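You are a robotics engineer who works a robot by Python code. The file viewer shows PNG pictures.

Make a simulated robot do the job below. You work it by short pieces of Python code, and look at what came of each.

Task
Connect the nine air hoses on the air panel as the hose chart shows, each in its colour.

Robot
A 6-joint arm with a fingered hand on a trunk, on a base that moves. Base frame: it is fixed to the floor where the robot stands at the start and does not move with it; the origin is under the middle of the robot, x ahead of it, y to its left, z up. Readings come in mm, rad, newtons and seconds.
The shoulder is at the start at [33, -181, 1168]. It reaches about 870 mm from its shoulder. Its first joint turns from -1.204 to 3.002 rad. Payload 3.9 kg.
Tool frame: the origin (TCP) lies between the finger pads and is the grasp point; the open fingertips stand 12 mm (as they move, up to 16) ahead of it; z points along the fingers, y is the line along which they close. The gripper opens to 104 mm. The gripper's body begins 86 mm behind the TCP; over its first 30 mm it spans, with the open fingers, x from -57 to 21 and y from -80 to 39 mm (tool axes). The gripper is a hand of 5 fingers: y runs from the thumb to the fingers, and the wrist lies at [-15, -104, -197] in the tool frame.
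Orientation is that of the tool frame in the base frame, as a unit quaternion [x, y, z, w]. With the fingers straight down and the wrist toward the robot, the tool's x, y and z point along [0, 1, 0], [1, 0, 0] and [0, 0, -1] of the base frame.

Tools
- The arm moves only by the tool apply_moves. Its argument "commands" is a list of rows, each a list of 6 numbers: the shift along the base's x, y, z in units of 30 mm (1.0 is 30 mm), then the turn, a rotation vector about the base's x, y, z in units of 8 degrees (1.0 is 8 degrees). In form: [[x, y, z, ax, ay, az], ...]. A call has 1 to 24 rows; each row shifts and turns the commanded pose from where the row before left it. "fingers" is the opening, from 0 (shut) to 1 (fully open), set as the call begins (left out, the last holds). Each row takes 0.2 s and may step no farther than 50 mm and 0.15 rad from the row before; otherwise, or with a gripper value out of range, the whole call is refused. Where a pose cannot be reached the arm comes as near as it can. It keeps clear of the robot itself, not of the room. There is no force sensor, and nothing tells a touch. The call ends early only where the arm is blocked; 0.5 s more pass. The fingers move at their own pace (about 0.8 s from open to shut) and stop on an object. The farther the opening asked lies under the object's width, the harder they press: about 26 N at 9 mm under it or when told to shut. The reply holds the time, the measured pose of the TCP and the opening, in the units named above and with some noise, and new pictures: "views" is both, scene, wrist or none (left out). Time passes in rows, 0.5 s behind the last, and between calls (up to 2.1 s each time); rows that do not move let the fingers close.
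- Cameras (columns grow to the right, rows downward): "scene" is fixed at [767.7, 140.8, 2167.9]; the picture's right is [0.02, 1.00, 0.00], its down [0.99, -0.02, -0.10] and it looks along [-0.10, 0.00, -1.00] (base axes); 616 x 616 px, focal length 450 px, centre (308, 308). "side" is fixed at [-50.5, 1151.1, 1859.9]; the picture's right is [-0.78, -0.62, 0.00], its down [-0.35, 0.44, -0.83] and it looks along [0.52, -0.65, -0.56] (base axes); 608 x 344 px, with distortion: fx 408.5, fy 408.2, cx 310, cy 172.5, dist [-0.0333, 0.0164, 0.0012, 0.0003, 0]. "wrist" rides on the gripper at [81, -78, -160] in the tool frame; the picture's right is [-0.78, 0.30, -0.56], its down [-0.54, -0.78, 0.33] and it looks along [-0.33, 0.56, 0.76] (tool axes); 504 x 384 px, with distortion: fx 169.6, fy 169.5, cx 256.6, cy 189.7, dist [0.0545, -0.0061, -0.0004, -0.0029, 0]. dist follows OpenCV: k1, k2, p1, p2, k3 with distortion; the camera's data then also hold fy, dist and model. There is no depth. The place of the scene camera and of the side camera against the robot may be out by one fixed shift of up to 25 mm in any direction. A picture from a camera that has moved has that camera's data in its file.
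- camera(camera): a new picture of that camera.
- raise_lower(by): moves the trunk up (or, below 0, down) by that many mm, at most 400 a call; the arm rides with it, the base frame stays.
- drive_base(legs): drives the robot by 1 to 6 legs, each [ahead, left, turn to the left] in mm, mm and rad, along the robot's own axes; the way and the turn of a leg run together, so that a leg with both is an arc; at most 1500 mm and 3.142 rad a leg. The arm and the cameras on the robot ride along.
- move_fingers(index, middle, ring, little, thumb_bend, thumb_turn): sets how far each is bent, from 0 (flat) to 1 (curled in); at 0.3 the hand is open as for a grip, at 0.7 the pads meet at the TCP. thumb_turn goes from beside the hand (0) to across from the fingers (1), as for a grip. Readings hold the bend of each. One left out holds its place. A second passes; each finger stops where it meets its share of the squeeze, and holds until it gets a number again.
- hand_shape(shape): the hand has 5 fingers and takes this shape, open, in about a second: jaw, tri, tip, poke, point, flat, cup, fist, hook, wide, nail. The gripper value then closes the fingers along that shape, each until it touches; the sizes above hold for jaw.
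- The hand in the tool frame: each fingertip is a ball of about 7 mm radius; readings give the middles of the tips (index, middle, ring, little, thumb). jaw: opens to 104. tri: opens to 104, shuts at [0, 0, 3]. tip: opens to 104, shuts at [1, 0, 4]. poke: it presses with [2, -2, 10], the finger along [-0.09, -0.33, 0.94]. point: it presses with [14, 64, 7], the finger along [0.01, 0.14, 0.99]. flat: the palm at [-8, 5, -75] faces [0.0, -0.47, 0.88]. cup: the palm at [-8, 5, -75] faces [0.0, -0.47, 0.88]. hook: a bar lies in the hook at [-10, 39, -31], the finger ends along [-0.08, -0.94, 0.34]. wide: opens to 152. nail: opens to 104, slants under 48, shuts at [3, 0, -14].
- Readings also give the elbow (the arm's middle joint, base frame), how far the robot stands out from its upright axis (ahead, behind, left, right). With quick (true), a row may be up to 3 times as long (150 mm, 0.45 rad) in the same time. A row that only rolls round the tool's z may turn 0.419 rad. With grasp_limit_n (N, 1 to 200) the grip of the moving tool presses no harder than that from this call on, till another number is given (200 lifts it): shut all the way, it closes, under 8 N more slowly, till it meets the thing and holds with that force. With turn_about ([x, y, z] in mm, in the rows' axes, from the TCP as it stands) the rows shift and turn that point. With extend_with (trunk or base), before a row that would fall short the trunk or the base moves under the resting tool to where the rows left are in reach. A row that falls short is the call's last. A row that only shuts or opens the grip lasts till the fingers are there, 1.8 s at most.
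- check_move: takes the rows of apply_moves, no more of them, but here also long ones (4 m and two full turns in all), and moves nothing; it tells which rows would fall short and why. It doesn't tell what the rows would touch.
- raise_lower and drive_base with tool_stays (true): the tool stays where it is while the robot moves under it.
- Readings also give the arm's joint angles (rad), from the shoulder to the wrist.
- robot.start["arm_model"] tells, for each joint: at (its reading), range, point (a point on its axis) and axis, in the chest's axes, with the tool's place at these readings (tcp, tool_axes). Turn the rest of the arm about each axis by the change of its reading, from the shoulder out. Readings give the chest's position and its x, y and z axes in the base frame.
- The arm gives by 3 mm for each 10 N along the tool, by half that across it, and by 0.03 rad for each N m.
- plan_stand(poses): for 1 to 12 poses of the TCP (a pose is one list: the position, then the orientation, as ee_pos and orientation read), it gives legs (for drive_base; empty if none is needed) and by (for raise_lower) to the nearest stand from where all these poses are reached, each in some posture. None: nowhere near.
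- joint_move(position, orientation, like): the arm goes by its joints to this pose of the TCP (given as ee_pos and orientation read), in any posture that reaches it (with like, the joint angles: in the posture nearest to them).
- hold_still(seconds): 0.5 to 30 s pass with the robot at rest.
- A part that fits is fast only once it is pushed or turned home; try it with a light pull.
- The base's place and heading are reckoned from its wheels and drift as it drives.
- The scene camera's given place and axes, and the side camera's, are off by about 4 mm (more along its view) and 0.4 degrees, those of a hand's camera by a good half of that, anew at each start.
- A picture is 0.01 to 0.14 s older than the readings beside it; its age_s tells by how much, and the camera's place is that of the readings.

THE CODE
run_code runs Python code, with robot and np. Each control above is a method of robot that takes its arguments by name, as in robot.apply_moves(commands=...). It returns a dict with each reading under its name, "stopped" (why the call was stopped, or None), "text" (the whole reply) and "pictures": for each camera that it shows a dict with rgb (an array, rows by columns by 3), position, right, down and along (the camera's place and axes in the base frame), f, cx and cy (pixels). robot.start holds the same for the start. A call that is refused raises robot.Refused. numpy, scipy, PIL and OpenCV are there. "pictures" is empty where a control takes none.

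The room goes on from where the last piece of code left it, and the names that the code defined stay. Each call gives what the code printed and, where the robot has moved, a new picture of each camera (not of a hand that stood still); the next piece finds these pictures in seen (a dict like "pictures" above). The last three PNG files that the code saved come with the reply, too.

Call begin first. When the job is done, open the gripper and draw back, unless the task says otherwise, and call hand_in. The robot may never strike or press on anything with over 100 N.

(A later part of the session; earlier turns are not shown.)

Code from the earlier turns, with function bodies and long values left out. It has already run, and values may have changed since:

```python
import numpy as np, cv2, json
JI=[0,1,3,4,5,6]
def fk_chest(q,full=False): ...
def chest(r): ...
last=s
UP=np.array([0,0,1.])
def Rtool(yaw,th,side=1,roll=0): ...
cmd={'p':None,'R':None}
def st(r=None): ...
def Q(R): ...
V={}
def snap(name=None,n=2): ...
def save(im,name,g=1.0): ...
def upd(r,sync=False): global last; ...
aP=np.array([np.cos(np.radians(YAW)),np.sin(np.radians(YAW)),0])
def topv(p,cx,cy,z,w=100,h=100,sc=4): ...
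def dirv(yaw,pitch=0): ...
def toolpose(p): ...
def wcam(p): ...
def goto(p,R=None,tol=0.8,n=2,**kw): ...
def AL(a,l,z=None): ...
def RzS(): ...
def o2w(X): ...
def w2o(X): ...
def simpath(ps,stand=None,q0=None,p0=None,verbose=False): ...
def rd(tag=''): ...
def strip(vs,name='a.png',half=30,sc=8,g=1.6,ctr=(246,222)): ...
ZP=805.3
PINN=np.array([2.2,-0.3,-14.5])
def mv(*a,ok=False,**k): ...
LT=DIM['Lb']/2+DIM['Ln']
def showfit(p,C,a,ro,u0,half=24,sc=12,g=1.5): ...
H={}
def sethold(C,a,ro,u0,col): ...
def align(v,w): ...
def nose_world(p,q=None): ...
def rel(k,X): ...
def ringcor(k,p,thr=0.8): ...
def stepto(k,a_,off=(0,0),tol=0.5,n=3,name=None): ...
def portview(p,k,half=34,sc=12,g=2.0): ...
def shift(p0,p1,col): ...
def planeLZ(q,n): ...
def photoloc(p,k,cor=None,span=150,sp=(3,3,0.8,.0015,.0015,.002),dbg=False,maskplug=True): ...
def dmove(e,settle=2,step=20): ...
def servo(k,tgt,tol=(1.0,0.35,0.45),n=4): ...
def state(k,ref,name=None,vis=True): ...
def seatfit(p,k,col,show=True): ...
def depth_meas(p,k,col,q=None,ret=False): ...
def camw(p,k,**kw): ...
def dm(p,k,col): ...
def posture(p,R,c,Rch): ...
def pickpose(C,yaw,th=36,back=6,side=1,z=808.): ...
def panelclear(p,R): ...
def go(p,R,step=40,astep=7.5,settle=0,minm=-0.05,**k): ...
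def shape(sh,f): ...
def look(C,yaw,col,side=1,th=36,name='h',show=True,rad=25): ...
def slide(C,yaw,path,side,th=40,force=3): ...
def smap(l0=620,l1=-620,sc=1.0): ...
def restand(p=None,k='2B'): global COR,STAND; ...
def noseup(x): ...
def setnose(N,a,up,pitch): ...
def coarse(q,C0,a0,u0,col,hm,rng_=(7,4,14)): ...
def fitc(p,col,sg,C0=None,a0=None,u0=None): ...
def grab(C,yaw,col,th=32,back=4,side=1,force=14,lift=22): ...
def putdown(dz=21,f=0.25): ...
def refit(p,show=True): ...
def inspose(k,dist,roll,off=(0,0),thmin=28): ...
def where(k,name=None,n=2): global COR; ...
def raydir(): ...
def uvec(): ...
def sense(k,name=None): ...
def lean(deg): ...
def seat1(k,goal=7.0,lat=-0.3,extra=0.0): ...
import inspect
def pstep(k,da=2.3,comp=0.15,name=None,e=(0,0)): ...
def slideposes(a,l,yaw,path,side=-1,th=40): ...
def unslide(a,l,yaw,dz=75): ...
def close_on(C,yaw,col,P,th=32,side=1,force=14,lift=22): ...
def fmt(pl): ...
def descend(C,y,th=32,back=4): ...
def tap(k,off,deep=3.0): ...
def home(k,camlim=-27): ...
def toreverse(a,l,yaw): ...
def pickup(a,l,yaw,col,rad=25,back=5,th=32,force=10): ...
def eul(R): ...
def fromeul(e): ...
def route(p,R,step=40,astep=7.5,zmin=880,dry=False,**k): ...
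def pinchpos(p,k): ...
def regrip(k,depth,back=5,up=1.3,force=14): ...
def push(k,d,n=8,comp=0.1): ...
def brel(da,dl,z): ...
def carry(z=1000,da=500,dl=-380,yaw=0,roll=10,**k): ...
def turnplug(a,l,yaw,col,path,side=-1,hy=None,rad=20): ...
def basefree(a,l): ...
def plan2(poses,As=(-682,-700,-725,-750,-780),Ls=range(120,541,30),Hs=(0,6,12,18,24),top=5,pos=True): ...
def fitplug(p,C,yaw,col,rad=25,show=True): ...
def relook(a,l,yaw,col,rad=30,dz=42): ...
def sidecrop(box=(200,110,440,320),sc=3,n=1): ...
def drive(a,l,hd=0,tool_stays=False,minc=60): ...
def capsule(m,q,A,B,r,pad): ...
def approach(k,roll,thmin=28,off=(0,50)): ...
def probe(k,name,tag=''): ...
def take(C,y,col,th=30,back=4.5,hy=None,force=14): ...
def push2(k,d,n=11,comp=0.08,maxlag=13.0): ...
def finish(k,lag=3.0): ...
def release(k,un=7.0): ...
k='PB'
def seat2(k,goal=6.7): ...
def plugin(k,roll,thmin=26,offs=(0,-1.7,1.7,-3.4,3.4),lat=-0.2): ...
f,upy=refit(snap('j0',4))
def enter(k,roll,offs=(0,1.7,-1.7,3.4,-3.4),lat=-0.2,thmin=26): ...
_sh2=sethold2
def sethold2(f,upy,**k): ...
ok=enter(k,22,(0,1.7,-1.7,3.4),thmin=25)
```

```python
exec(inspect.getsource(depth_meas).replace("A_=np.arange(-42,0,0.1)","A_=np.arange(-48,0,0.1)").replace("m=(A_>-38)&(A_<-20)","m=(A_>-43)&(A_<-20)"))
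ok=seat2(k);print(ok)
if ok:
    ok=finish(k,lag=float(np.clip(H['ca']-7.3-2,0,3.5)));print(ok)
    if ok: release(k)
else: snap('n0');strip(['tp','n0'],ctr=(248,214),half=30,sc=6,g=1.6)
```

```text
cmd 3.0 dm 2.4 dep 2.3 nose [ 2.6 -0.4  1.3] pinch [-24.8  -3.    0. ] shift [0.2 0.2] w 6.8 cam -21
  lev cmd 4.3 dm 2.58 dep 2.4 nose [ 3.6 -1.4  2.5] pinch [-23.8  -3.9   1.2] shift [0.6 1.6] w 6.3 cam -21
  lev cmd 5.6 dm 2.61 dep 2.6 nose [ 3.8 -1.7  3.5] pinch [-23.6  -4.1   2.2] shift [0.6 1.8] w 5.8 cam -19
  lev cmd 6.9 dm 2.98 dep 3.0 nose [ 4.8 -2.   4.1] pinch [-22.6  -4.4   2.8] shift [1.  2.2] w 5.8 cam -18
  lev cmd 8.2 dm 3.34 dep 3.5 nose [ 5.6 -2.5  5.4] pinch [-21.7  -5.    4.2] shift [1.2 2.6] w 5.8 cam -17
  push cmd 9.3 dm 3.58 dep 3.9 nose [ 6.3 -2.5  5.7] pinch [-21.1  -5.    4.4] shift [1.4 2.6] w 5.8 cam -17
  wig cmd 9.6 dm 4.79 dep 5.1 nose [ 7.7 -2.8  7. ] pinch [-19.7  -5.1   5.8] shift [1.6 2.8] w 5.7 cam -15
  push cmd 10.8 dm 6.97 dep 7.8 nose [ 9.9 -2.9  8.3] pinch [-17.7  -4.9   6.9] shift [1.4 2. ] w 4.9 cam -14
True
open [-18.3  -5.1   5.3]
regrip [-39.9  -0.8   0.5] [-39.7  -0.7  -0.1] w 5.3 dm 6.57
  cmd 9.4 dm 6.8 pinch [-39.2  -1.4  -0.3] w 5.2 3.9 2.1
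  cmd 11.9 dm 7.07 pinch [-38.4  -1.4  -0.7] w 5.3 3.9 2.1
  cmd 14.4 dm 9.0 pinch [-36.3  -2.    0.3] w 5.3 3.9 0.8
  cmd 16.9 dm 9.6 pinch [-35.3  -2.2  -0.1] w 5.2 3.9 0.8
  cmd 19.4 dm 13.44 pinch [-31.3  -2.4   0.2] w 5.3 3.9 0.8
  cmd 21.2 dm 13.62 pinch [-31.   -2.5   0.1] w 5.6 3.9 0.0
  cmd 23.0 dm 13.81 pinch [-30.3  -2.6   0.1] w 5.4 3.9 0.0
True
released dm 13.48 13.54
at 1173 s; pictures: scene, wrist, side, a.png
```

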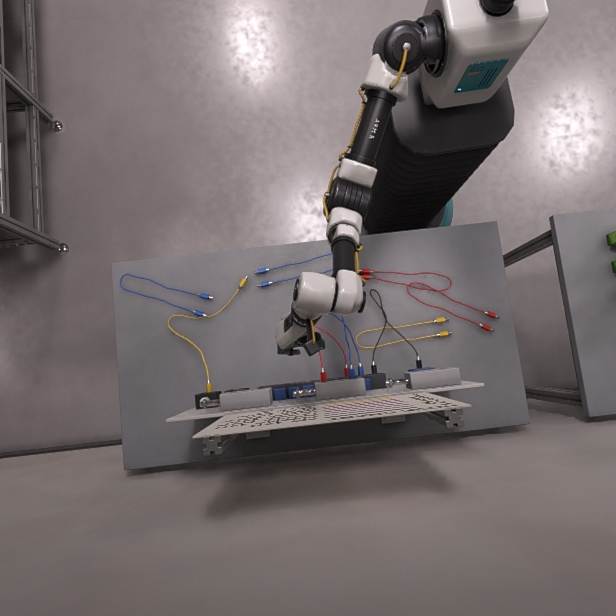

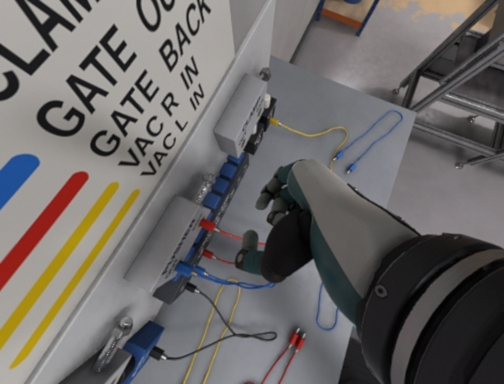

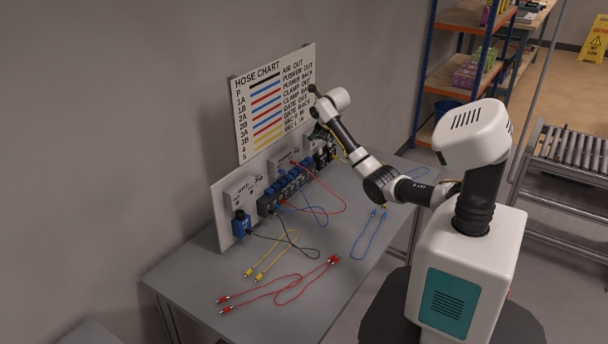

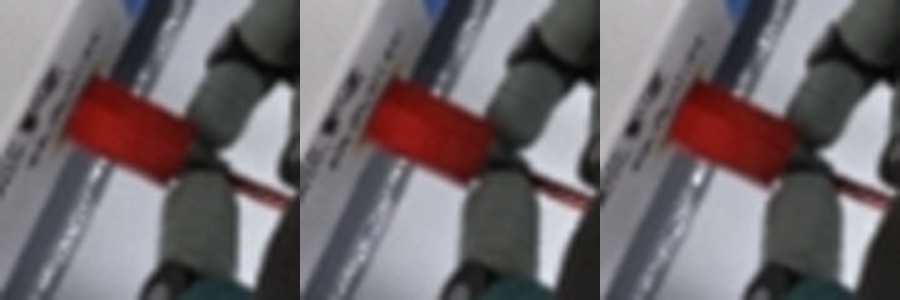

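```python
exec(inspect.getsource(plugin))
route(w2o(AL(-200,-230,1080)),Rtool(5,40,1,25));upd(robot.hold_still(seconds=0.5));smap(620,-620,1.0);save(sidecrop((210,130,420,320),4),'s.png',1.4)
```

```text
at 1175 s; pictures: scene, wrist, side, m.png, s.png
```

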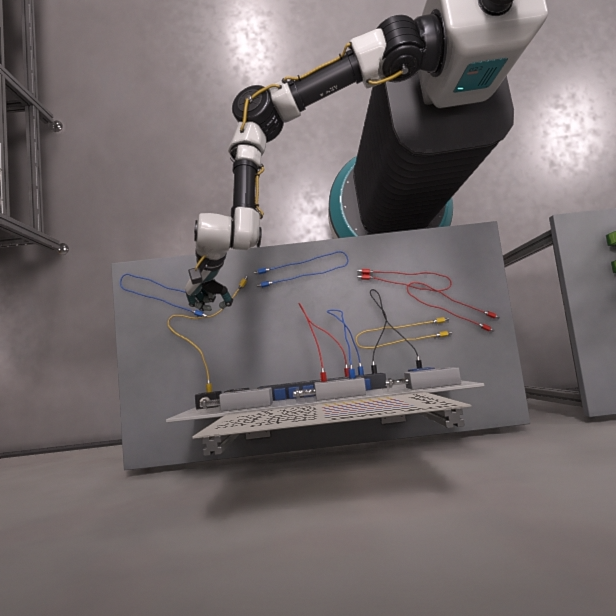

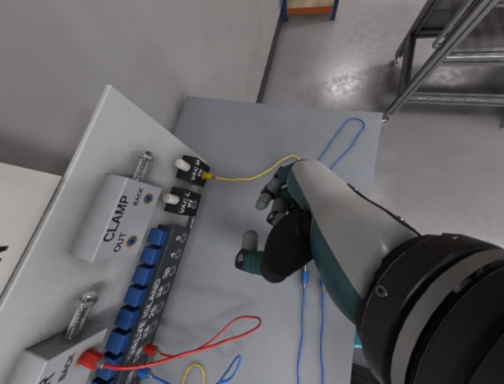

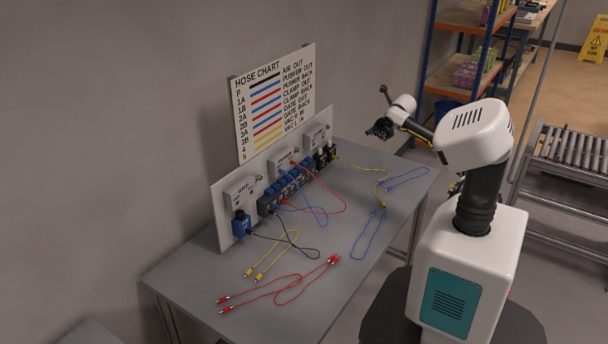

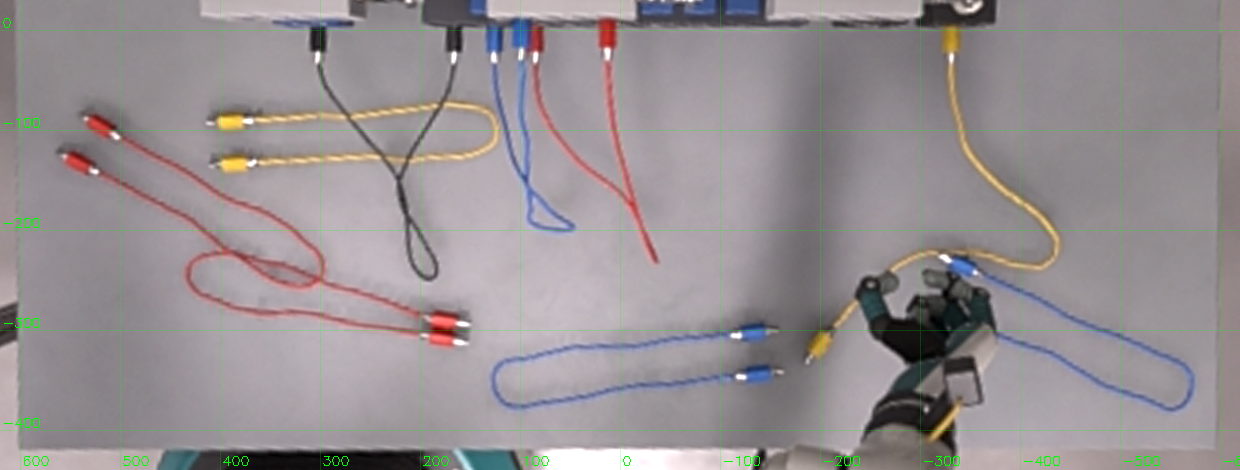

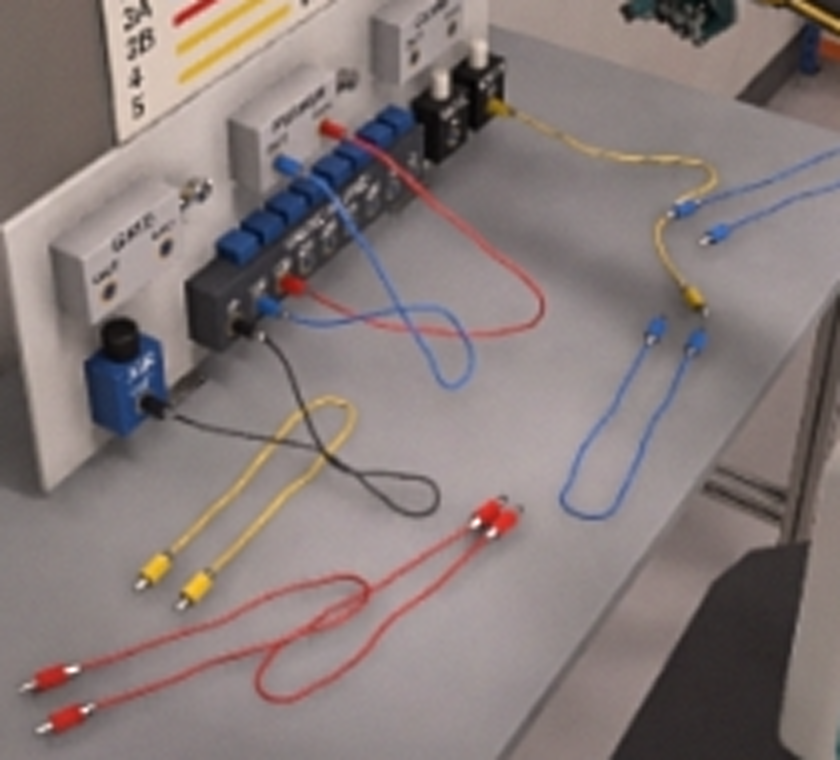

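```python
path=[(-262,-150,-65),(-225,-178,-30),(-203,-183,8)]
ps=slideposes(-302,-130,-78,path)
for x in plan2(ps+[pickpose(AL(-203,-185),y,30,5) for y in (-58,-35)],As=(-690,-720,-750,-780),Ls=range(120,401,30),Hs=(-6,0,6,12),top=4): print(x)
for x in plan2(ps,As=(-690,-720,-750,-780),Ls=range(120,401,30),Hs=(-6,0,6,12),top=2): print('slide only',x)
```

```text
(0.42, 0.53, -690, 300, 6, array([-0.38,  0.51,  1.9 , -0.36, -0.94,  0.23]))
(0.39, 0.48, -690, 330, 6, array([-0.42,  0.63,  1.86, -0.31, -0.89,  0.33]))
(0.37, 0.46, -690, 300, 0, array([-0.23,  0.35,  1.86, -0.34, -0.92, -0.03]))
(0.35, 0.47, -690, 270, 6, array([-0.35,  0.38,  1.92, -0.42, -0.98,  0.14]))
slide only (1.11, 1.37, -690, 300, 0, array([-0.23,  0.35,  1.86, -0.34, -0.92, -0.03]))
slide only (1.11, 1.2, -720, 300, 0, array([-0.13,  0.31,  1.78, -0.33, -0.93, -0.09]))
at 1175 s; pictures: none, as the robot has not moved
```

```python
route(w2o(AL(-290,-110,1000)),Rtool(30,30,1,5));drive(-692,300,5);restand()
turnplug(-302,-130,-78,'b',path);smap(300,-450,1.1)
```

```text
Traceback (most recent call last):
  File "code182", line 1, in <module>
    route(w2o(AL(-290,-110,1000)),Rtool(30,30,1,5));drive(-692,300,5);restand()
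    ~~~~~^^^^^^^^^^^^^^^^^^^^^^^^^^^^^^^^^^^^^^^^^^
  File "code120", line 18, in route
    if best is None or best[1]<-0.3: raise RuntimeError('no route %s'%(None if best is None else best[1]))
                                     ^^^^^^^^^^^^^^^^^^^^^^^^^^^^^^^^^^^^^^^^^^^^^^^^^^^^^^^^^^^^^^^^^^^^^
RuntimeError: no route -2.16
at 1175 s; pictures: none, as the robot has not moved
```

```python
drive(-692,300,5);restand();st();route(w2o(AL(-230,-140,960)),Rtool(30,30,1,5))
turnplug(-302,-130,-78,'b',path);smap(300,-450,1.1)
```

```text
base a,l,hd [-693.8  294.3    5.1]
stand [-1.5817  2.5515  0.0112] px 4327 rms 0.51 dz -1.2
t 1177.6 pos [708.0, -166.2, 1081.7] w 25.4 q [0.274, 1.288, 0.0, 1.438, 0.993, -1.208, 1.871] base [108.2, 407.1, 0.181] trunk [-371.0, 86.0]
Traceback (most recent call last):
  File "code183", line 1, in <module>
    drive(-692,300,5);restand();st();route(w2o(AL(-230,-140,960)),Rtool(30,30,1,5))
                                     ~~~~~^^^^^^^^^^^^^^^^^^^^^^^^^^^^^^^^^^^^^^^^^
  File "code120", line 18, in route
    if best is None or best[1]<-0.3: raise RuntimeError('no route %s'%(None if best is None else best[1]))
                                     ^^^^^^^^^^^^^^^^^^^^^^^^^^^^^^^^^^^^^^^^^^^^^^^^^^^^^^^^^^^^^^^^^^^^^
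RuntimeError: no route -1.31
at 1178 s; pictures: scene, wrist, side
```

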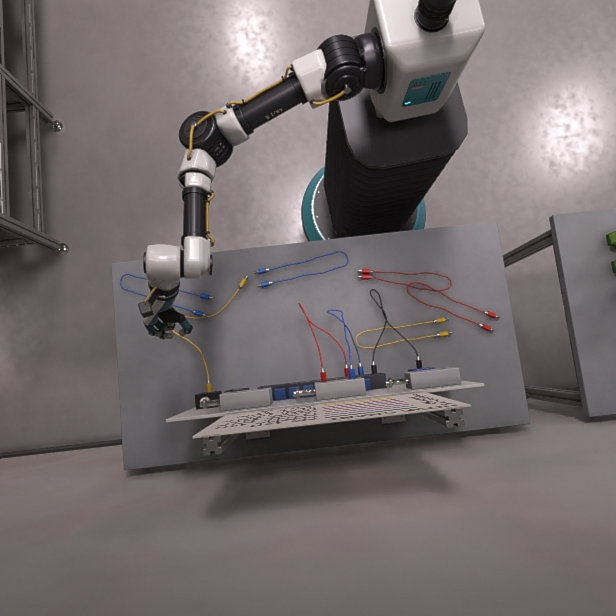

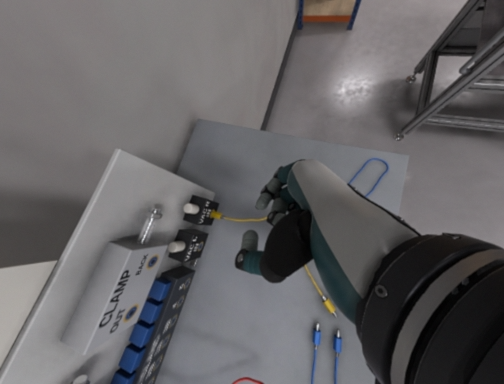

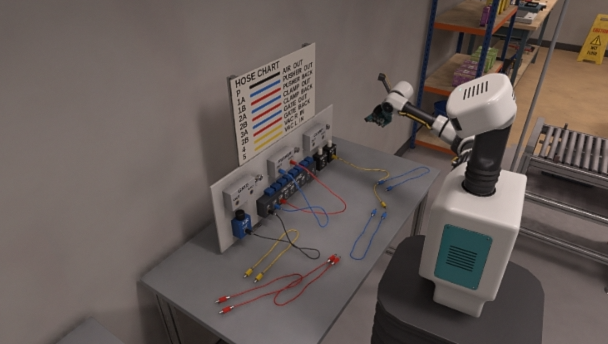

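```python
_route=route
def jroute(p,R,step=40,astep=7.5,dry=False,**k):
    c,Rch=chest(last);q0=np.array(last['joint angles']);q1,m=posture(np.array(p,float),R,c,Rch)
    if m<-0.3: raise RuntimeError('target margin %s %s'%(m,q1[JI]))
    n=int(max(2,np.ceil(np.abs(q1-q0).max()/0.3)));ps=[];zlo=min(cmd['p'][2],p[2]);pc=min(panelclear(o2w(cmd['p']),cmd['R']),panelclear(o2w(p),R),45)
    for i in range(1,n):
        t,Rm=fk_chest(q0+(q1-q0)*i/n);t=c+Rch@t;Rm=Rch@Rm;t[2]=max(t[2],zlo);d=pc-panelclear(o2w(t),Rm)
        if d>0: t=t-RzS().T@aP*d
        ps.append((t,Rm))
    ps.append((np.array(p,float),R));m=min(simpath(ps)[0])
    if m<-0.3: raise RuntimeError('no joint route %s'%m)
    if dry: return m,'joint'
    for i,(a_,b_) in enumerate(ps): r=go(a_,b_,step=step,astep=astep,minm=-0.3,**(k if i==len(ps)-1 else {}))
    return r
def route(p,R,dry=False,zmin=880,**k):
    try: m=_route(p,R,dry=True,zmin=zmin)
    except RuntimeError: return jroute(p,R,dry=dry,**k)
    return m if dry else _route(p,R,zmin=zmin,**k)
print(route(w2o(AL(-230,-140,960)),Rtool(30,30,1,5),dry=True))
route(w2o(AL(-230,-140,960)),Rtool(30,30,1,5));restand()
turnplug(-302,-130,-78,'b',path);smap(300,-450,1.1)
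```

```text
Traceback (most recent call last):
  File "code184", line 19, in <module>
    print(route(w2o(AL(-230,-140,960)),Rtool(30,30,1,5),dry=True))
          ~~~~~^^^^^^^^^^^^^^^^^^^^^^^^^^^^^^^^^^^^^^^^^^^^^^^^^^
  File "code184", line 17, in route
    except RuntimeError: return jroute(p,R,dry=dry,**k)
                                ~~~~~~^^^^^^^^^^^^^^^^^
  File "code184", line 4, in jroute
    if m<-0.3: raise RuntimeError('target margin %s %s'%(m,q1[JI]))
               ^^^^^^^^^^^^^^^^^^^^^^^^^^^^^^^^^^^^^^^^^^^^^^^^^^^^
RuntimeError: target margin -1.2887240405437936 [-0.43  1.32  2.1   0.36 -1.12  2.25]
at 1178 s; pictures: none, as the robot has not moved
```

```python
print(route(w2o(AL(-302,-125,890)),Rtool(-78,40,-1),dry=True))
turnplug(-302,-130,-78,'b',path);smap(300,-450,1.1)
```

```text
(0.05, (0, 0, 0, 15))
plug [-301.9 -136.   805.3] yaw -78.0 -77.5 e 1.66 192
slide widths 10.4 10.2
at 1203 s; pictures: scene, wrist, side, m.png
```

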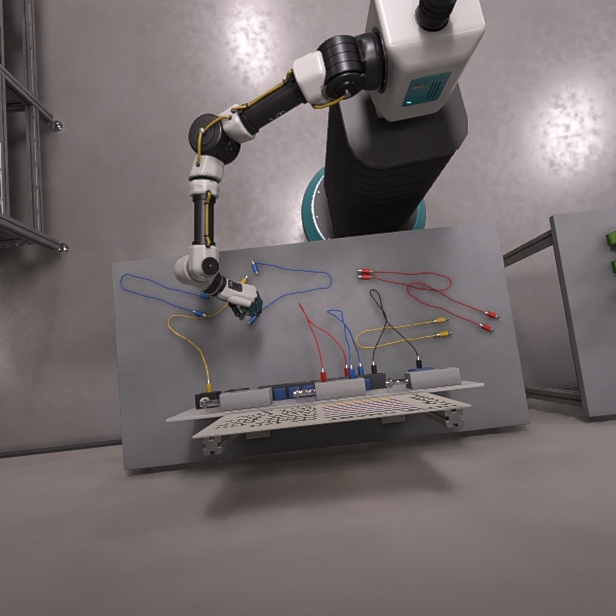

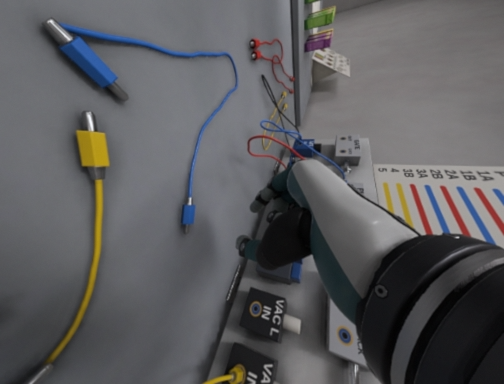

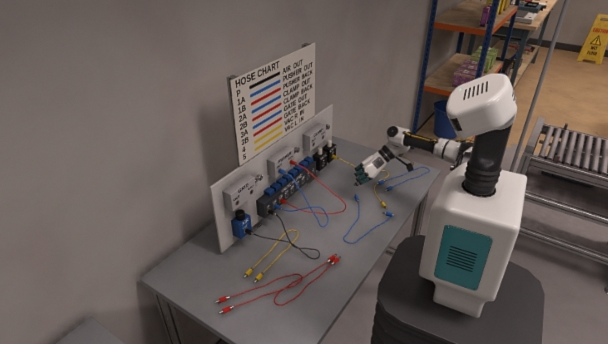

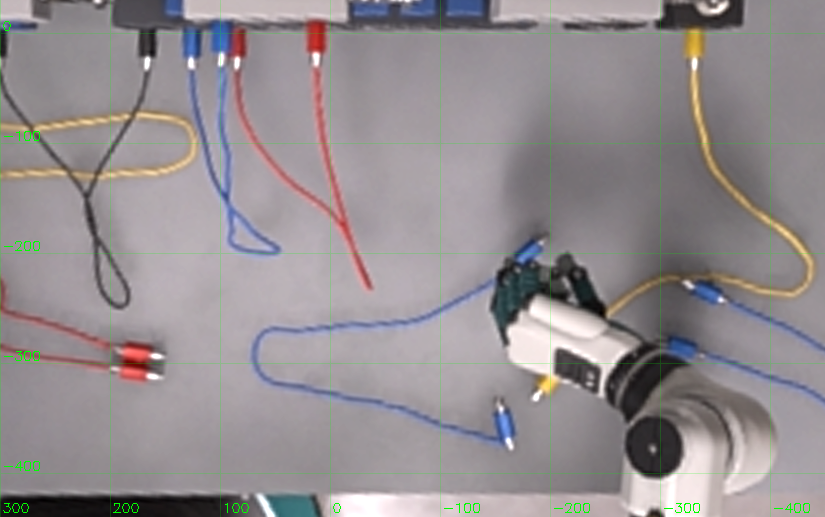

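```python
def relook(a,l,yaw,col,rad=30,dz=42,up=20):
    C=w2o(AL(a,l,ZP))
    for bk,dy in ((45,0),(35,0),(35,8),(35,16),(35,-8),(30,25),(35,-16)):
        R=Rtool(yaw+dy,30,1);P=C+UP*dz-dirv(yaw+dy)*bk
        try: m,_=route(P+UP*up,R,dry=True)
        except RuntimeError: continue
        if m>0.1: break
    route(P+UP*up,R);shape('nail',0.25);go(P,R,settle=2);return fitplug(snap('h'),C,yaw,col,rad)
C,y=relook(-200,-180,-45,'b');take(C,y,'b')
```

```text
plug [-200.2 -182.9  805.3] yaw -44.3 -43.6 e 0.86 115
at 9 mm: moved [ 0.8 -0.   0. ] yaw 0.2
touch z 810.2 back 5.3 lateral -1.1 yaw -0.2
widths 10.5 9.3 7.9
  open [ 0.12  0.01  0.03  0.82  1.64 -1.5 ] 126 held [ 0.2   1.66 -2.87 -2.93  8.37 -1.13] 93 nose up 0.8 0.9
  hold: nose [26.92  0.9   5.24] up 0.1 pitch 6.7 yaw -3.7 lever 30.5
at 1229 s; pictures: scene, wrist, side, h.png, a.png
```

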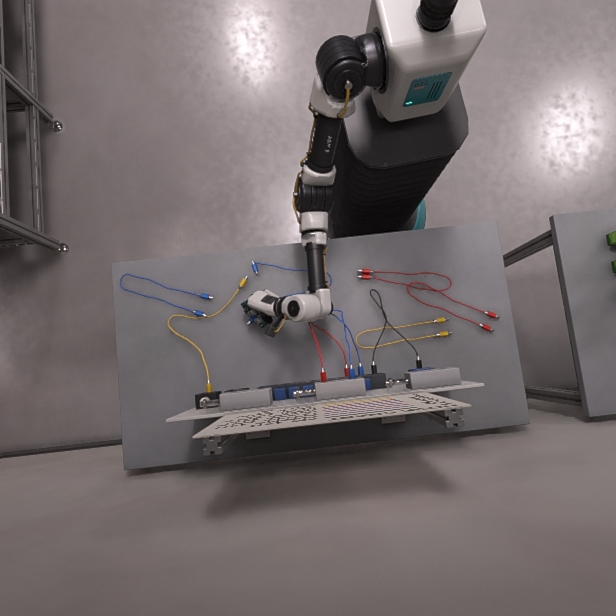

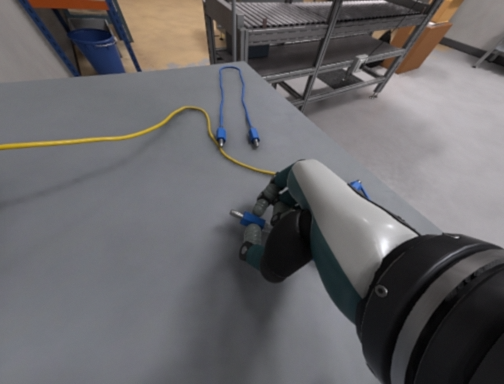

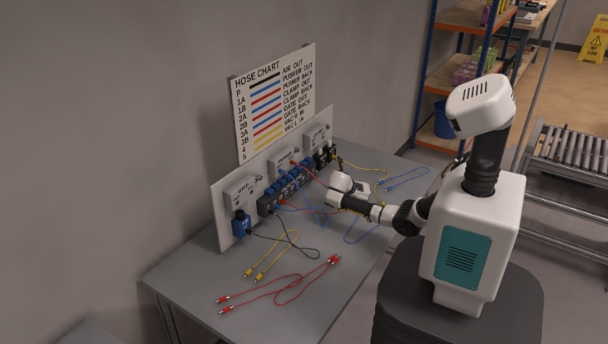

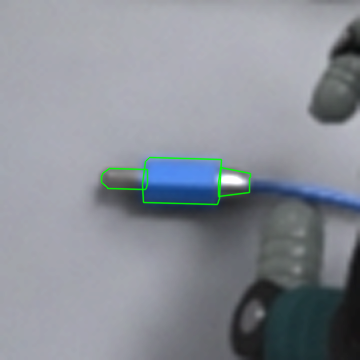

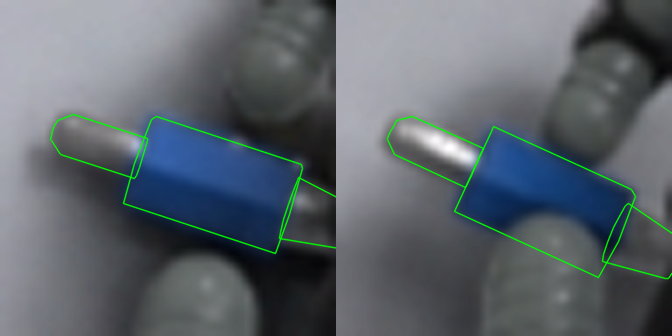

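```python
k='2A';go(cmd['p']+UP*45,cmd['R'],step=20)
route(w2o(AL(-130,-170,900)),Rtool(5,32,1,45),step=25,astep=6)
ps=[inspose(k,70,60,off=(-120,10)),inspose(k,50,60,off=(-60,0)),inspose(k,40,60)];ms=simpath(ps+[inspose(k,-7,60)])[0];print(ms)
if min(ms)>0.5:
    go(*ps[0],step=25,astep=6,settle=2);restand();f,upy=refit(snap('j0',3),show=False);sethold2(f,upy)
    go(*inspose(k,50,60,off=(-60,0)),step=15);go(*inspose(k,40,60),step=12,settle=2);rd()
save(sidecrop((220,130,400,280),5),'s.png',1.4)
```

```text
[1.62, 2.27, 2.39, 1.95]
stand [-1.4911  1.2794  0.0117] px 10483 rms 0.94 dz -0.6
  refit [ 0.96  1.67 -2.38 -0.5  14.94 -0.31] 148 px [229.84 210.49] up(fit) 4.3 up(plane) 5.7
   up 5.5 pitch 15.7
 t 1238.7 w 7.0 pos [757.9, 219.5, 866.8] [2.8, 9.0, -13.0] [1.6, -13.8, -14.4]
at 1239 s; pictures: scene, wrist, side, s.png
```

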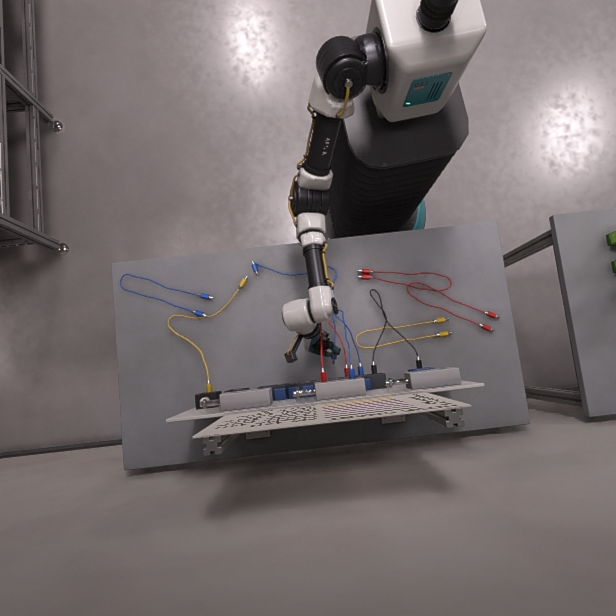

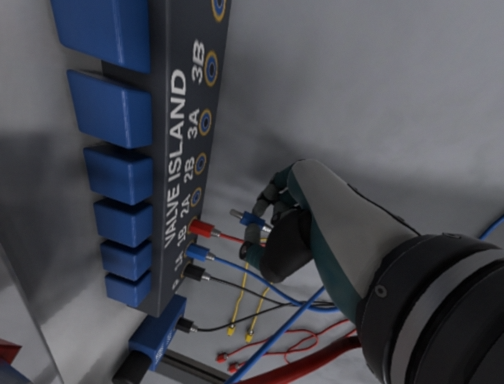

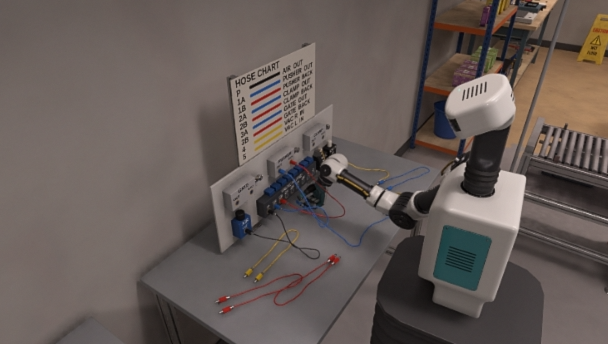

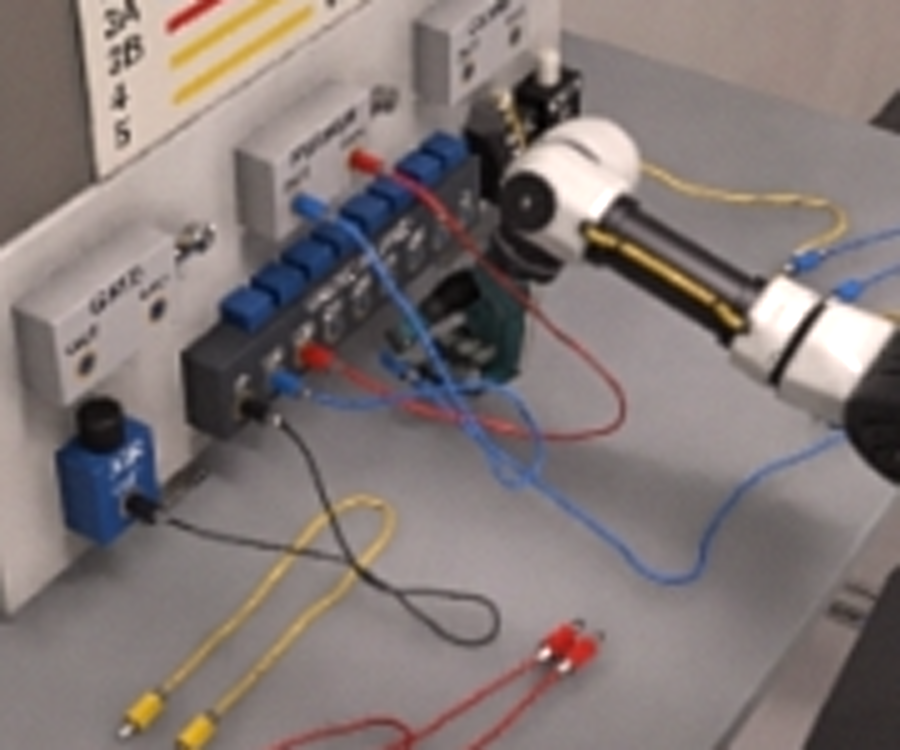

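```python
print(plugin(k,60,thmin=25,offs=(0,1.7,-1.7,3.4,-3.4)))
```

```text
refit [ 0.99  1.59 -2.59 -0.37 14.85 -0.69] 107 px [229.82 210.57] up(fit) 4.1 up(plane) 5.5
   up 5.3 pitch 15.1
tap 0 from [-3.2  0.1 -0.5] to [ 2.  -0.   0.7] shift [0.2 0. ] dep 1.8 dm -2.92 2.06 w 7.0
   cmd 3.0 dm 2.06 dep 2.0 nose [ 2.  -0.1  0.7] pinch [-29.   -2.6   1. ] shift [0. 0.] w 7.0 cam -20
  lev cmd 4.3 dm 3.06 dep 2.8 nose [ 3.  -0.9 -0.5] pinch [-28.   -3.5  -0.2] shift [0.2 0. ] w 6.9 cam -17
  lev cmd 5.6 dm 3.29 dep 2.9 nose [ 3.7 -1.7 -0.4] pinch [-27.2  -4.2  -0. ] shift [0.8 0.2] w 7.0 cam -16
  lev cmd 6.9 dm 4.3 dep 3.9 nose [ 4.8 -2.3 -0. ] pinch [-26.2  -5.    0.3] shift [0.8 0.2] w 7.0 cam -15
  lev cmd 8.2 dm 6.51 dep 6.5 nose [ 6.8 -3.1  1.3] pinch [-24.2  -5.7   1.5] shift [0.2 0.2] w 7.0 cam -14
  push cmd 10.6 dm 7.37 dep 7.3 nose [ 7.8 -3.8  0.8] pinch [-23.2  -6.5   1. ] shift [0.4 0.4] w 7.0 cam -13
open [-22.1  -7.5   3.9]
regrip [-40.2  -0.4  -0.2] [-40.4  -0.1   0.1] w 1.9 dm 8.02
NOT HOME
False
at 1257 s; pictures: scene, wrist, side, a.png
```

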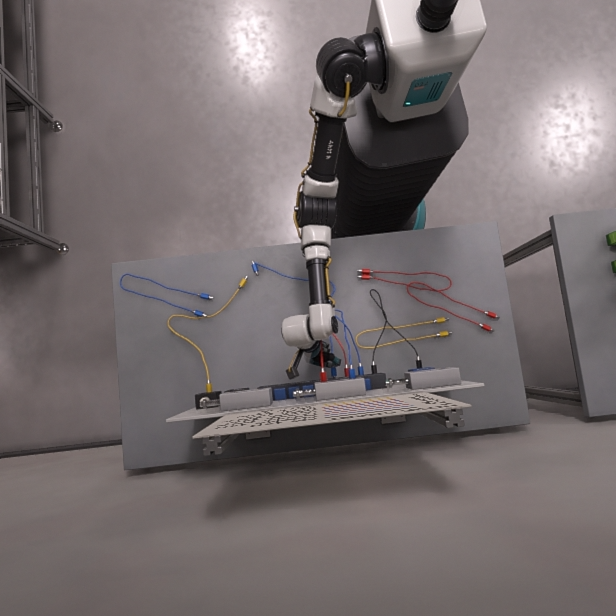

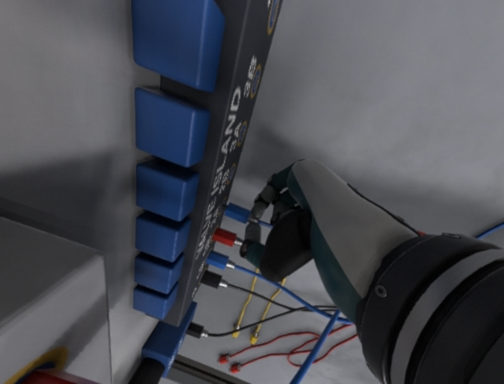

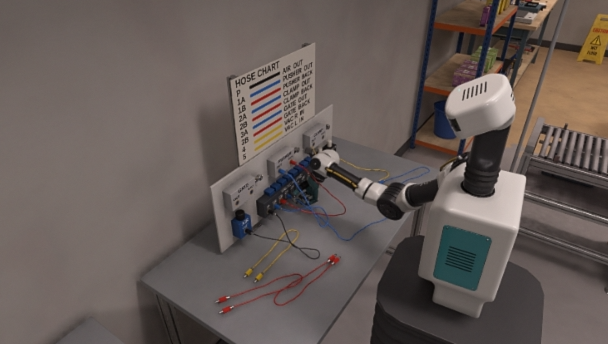

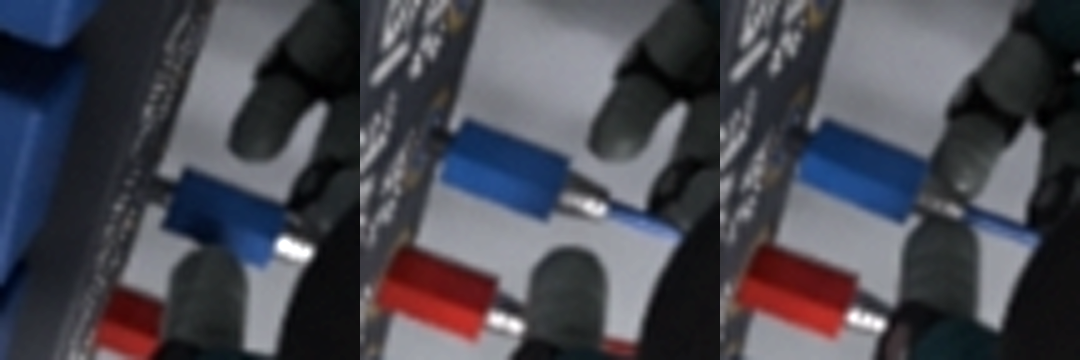

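```python
def finish(k,lag=3.0):
    dmove((-lag,0,0),settle=1);mv(fingers=0.2,settle=3,quiet=True);p=snap('n0');x=pinchpos(p,k);u=uvec()
    dmove(np.array([-39,u[0]*0.2,u[1]*0.2])-x,step=6);d0=dm(snap('d0'),k,H['col']);print('open',x.round(1),'dm',d0)
    d=regrip(k,float(np.clip(d0,5.5,9)),back=20.2,up=0.2,force=6)
    if d<4.5 or last['width']<1.0 or last['width']>7.6: strip(['n0','d1','d2'],ctr=(245,215),half=36,sc=5,g=1.5);return False
    return push2(k,d)
ok=push2(k,8.0);print(ok)
if ok: release(k);route(w2o(AL(-150,-200,1000)),Rtool(5,35,1,30));smap(400,-450,1.1)
```

```text
cmd 10.8 dm 8.37 pinch [-39.8  -0.4  -0.2] w 2.1 5.3 2.1
  cmd 13.3 dm 8.83 pinch [-38.5  -0.4  -0.6] w 2.4 5.3 2.1
  cmd 15.8 dm 9.78 pinch [-37.1  -0.3  -1. ] w 2.3 3.7 2.1
  cmd 18.3 dm 12.94 pinch [-33.8   0.5  -1. ] w 2.3 3.6 2.1
  cmd 20.1 dm 13.96 pinch [-32.6   0.4  -1.2] w 2.7 3.6 2.0
  cmd 21.9 dm 14.08 pinch [-31.9   0.2  -1.6] w 2.6 3.6 2.5
  cmd 23.7 dm 14.06 pinch [-31.7   0.2  -1.7] w 2.6 3.6 2.5
True
released dm 13.77 13.55
at 1269 s; pictures: scene, wrist, side, a.png, m.png
```

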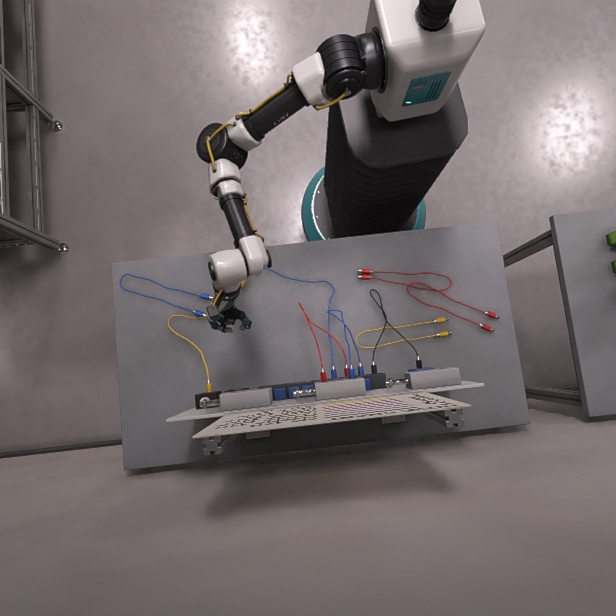

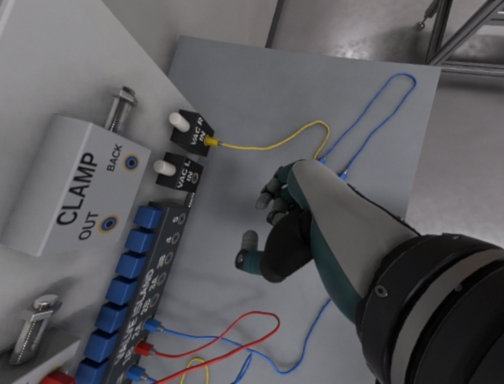

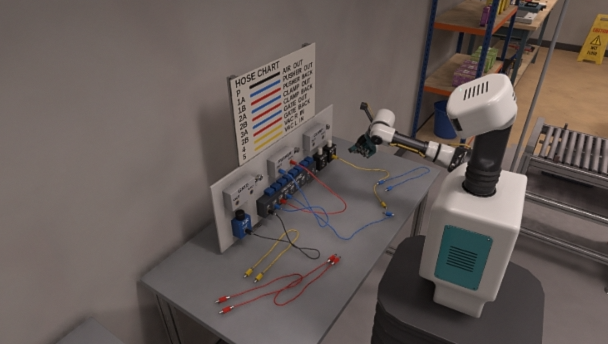

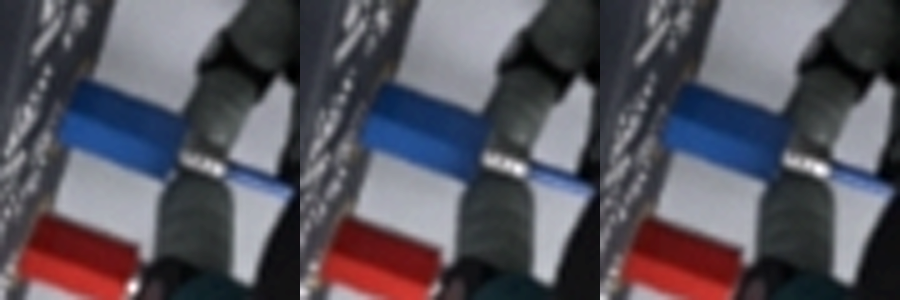

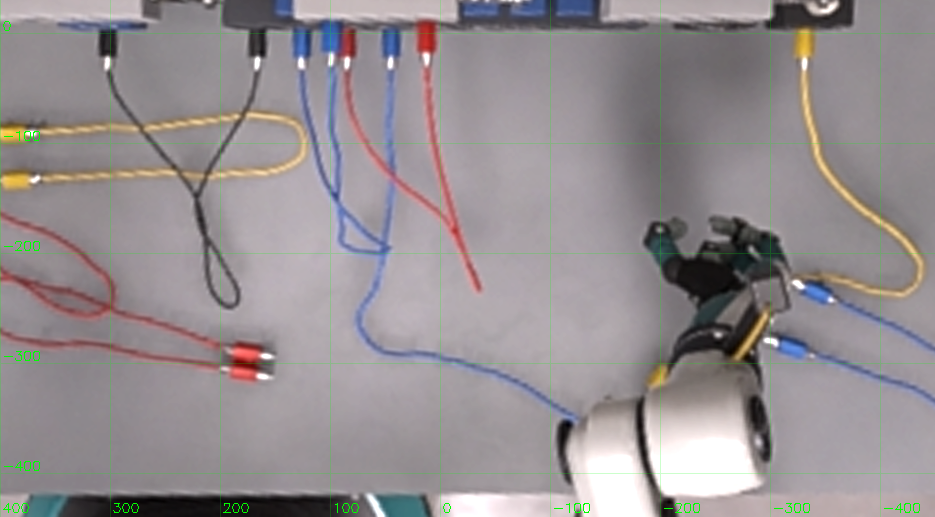

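```python
path=[(-335,140,-95),(-358,95,-80),(-345,85,-40),(-338,100,0)]
ps=[(AL(-320,157,812),Rtool(95,0,1))]+slideposes(-320,180,-120,path)
for x in plan2(ps+[pickpose(AL(-340,92),y,30,5) for y in (-50,-15)],As=(-750,-780,-810,-840,-870),Ls=range(420,661,40),Hs=(-6,0,6,12),top=4): print(x)
```

```text
(0.92, 1.23, -750, 620, -6, array([ 0.1 ,  0.61,  1.62,  0.66, -1.05, -0.08]))
(0.92, 1.24, -780, 620, -6, array([ 0.22,  0.54,  1.51,  0.62, -1.08, -0.15]))
(0.83, 1.09, -810, 620, 0, array([ 0.17,  0.65,  1.48,  0.68, -1.01, -0.06]))
(0.82, 1.12, -750, 660, -6, array([ 0.14,  0.68,  1.51,  0.77, -1.01, -0.16]))
at 1269 s; pictures: none, as the robot has not moved
```

```python
go(cmd['p']+UP*40,cmd['R']);drive(-780,615,-6);restand();st()
route(w2o(AL(-310,110,900)),Rtool(95,15,1));shape('tip',0.28);go(w2o(AL(-310,115,865)),Rtool(95,15,1),settle=2);p=snap('h',4);w=wcam(p)
Cc=w2o(AL(-300,178,ZP)); im=topv(w,Cc[0],Cc[1],ZP+1,120,120,6); save(im,'h.png',1.4)
```

```text
base a,l,hd [-776.3  612.7   -6.5]
stand [-0.2389  1.6731  0.0128] px 11264 rms 1.27 dz 0.5
t 1272.2 pos [477.8, 163.5, 1042.0] w 25.7 q [0.192, 1.161, 0.0, 1.785, 0.873, -1.412, 2.19] base [-3.1, 716.6, -0.022] trunk [-371.0, 86.0]
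at 1281 s; pictures: scene, wrist, side, h.png
```

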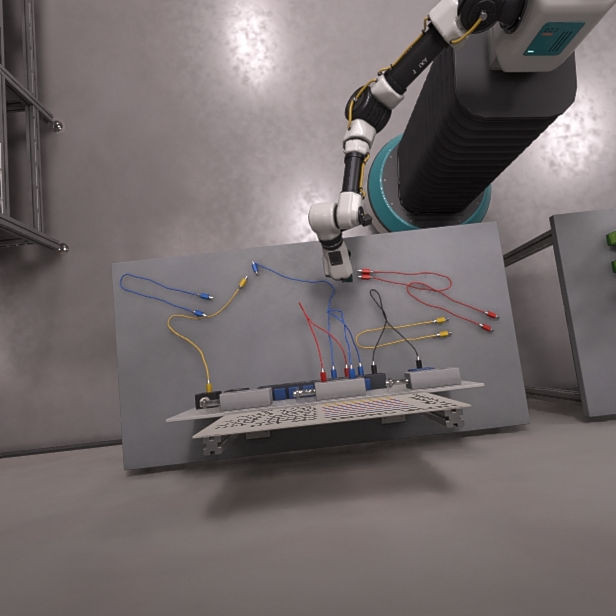

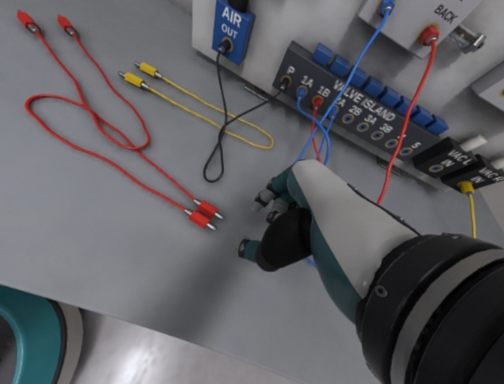

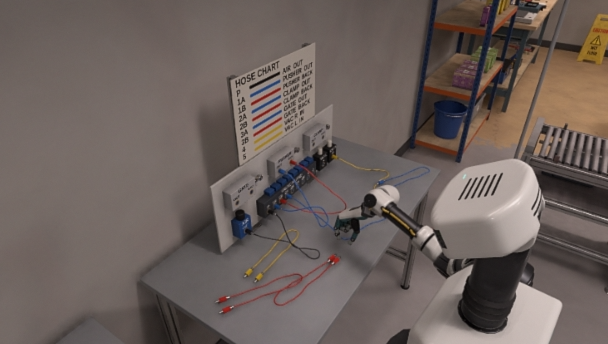

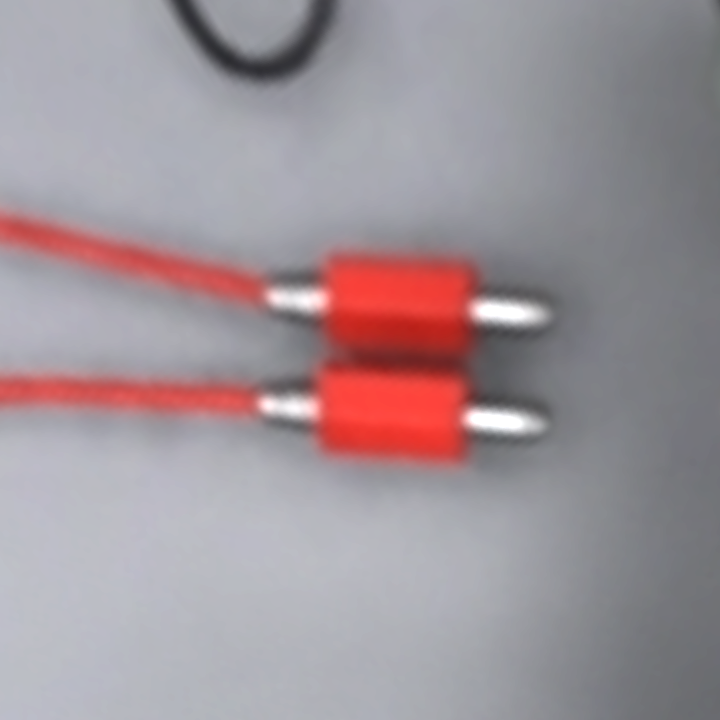

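```python
G=np.array([Cc[0]-1.3,Cc[1]-28.3,808.7]);R=Rtool(90,0,1);ft=np.array(last['fingertips'][0]);P=G-R@ft
go(P+UP*30,R);goto(P+UP*12,R,n=2);snap('d0');mv(P,settle=1,quiet=True,step=6);snap('d1')
mv(P+np.array([-15,2,0]),step=8,quiet=True);mv(P+np.array([-29,9,0]),step=8,settle=1,quiet=True);mv(cmd['p']+np.array([4,-5,0]),quiet=True);mv(cmd['p']+UP*30,quiet=True)
go(w2o(AL(-320,120,865)),Rtool(95,15,1),settle=2);p=snap('h',3);w=wcam(p);save(topv(w,Cc[0]-10,Cc[1],ZP+1,130,130,5),'h.png',1.4)
```

```text
at 1290 s; pictures: scene, wrist, side, h.png
```

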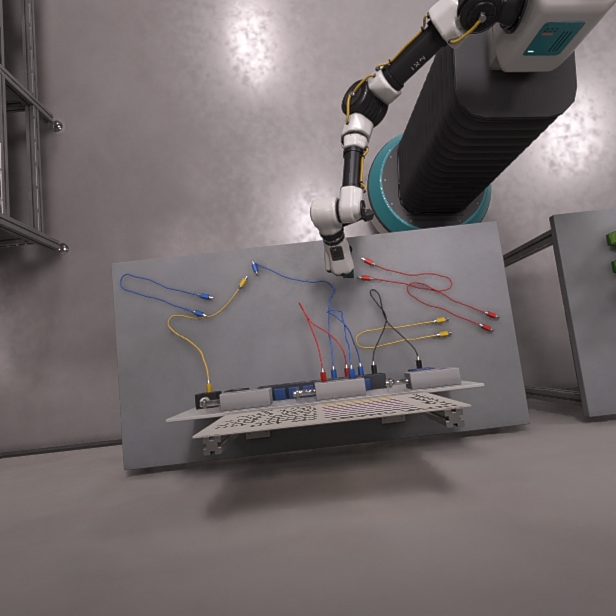

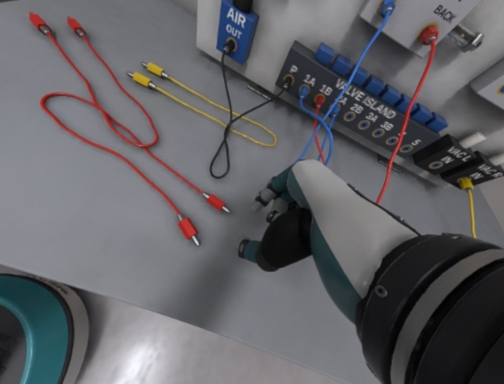

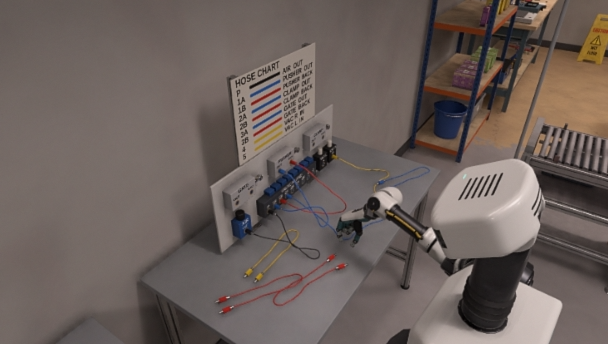

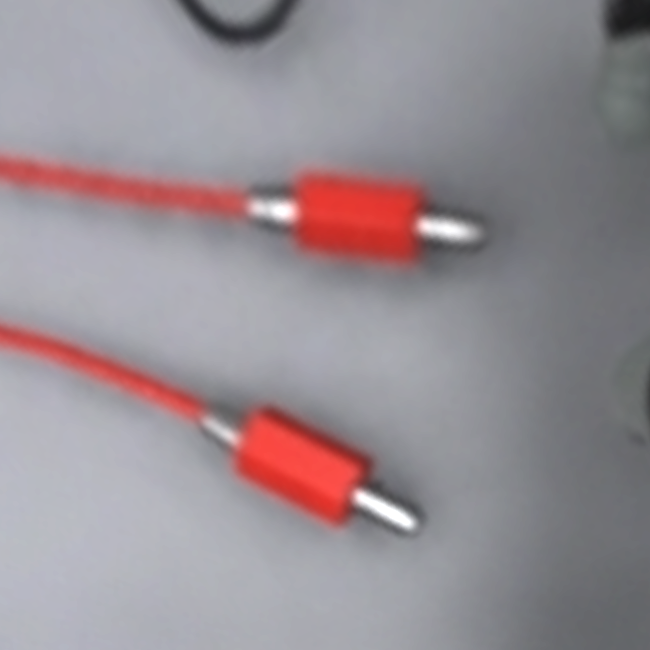

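```python
C,y=fitplug(p,np.array([Cc[0]-38,Cc[1]+4,ZP]),-120,'r',rad=15,show=False)
def rtake(C,y,col,th=22,force=12):
    P,R=pickpose(C,y,th,0,-1);route(P+UP*45,R);shape('nail',0.25);go(P+UP*26,R);goto(P+UP*9,R,n=2);snap('g0');mv(P+UP*3,settle=1,quiet=True);mv(P+UP*0,settle=1,quiet=True)
    t,Rm=toolpose(snap('g1'));print('touch z',round((t+Rm@PINN)[2],1))
    mv(fingers=0,settle=6,quiet=True,grasp_limit_n=5);w1=last['width'];mv(cmd['p']+UP*22,step=8,settle=1,quiet=True);mv(fingers=0,settle=4,quiet=True,grasp_limit_n=force);snap('g2');print('widths',w1,last['width'])
    strip(['g0','g1','g2'],ctr=(252,220),sc=5)
rtake(C,y,'r')
```

```text
plug [-337.5  185.2  805.3] yaw -117.9 -117.3 e 1.13 99
touch z 809.3
widths 11.4 10.0
at 1305 s; pictures: scene, wrist, side, a.png
```

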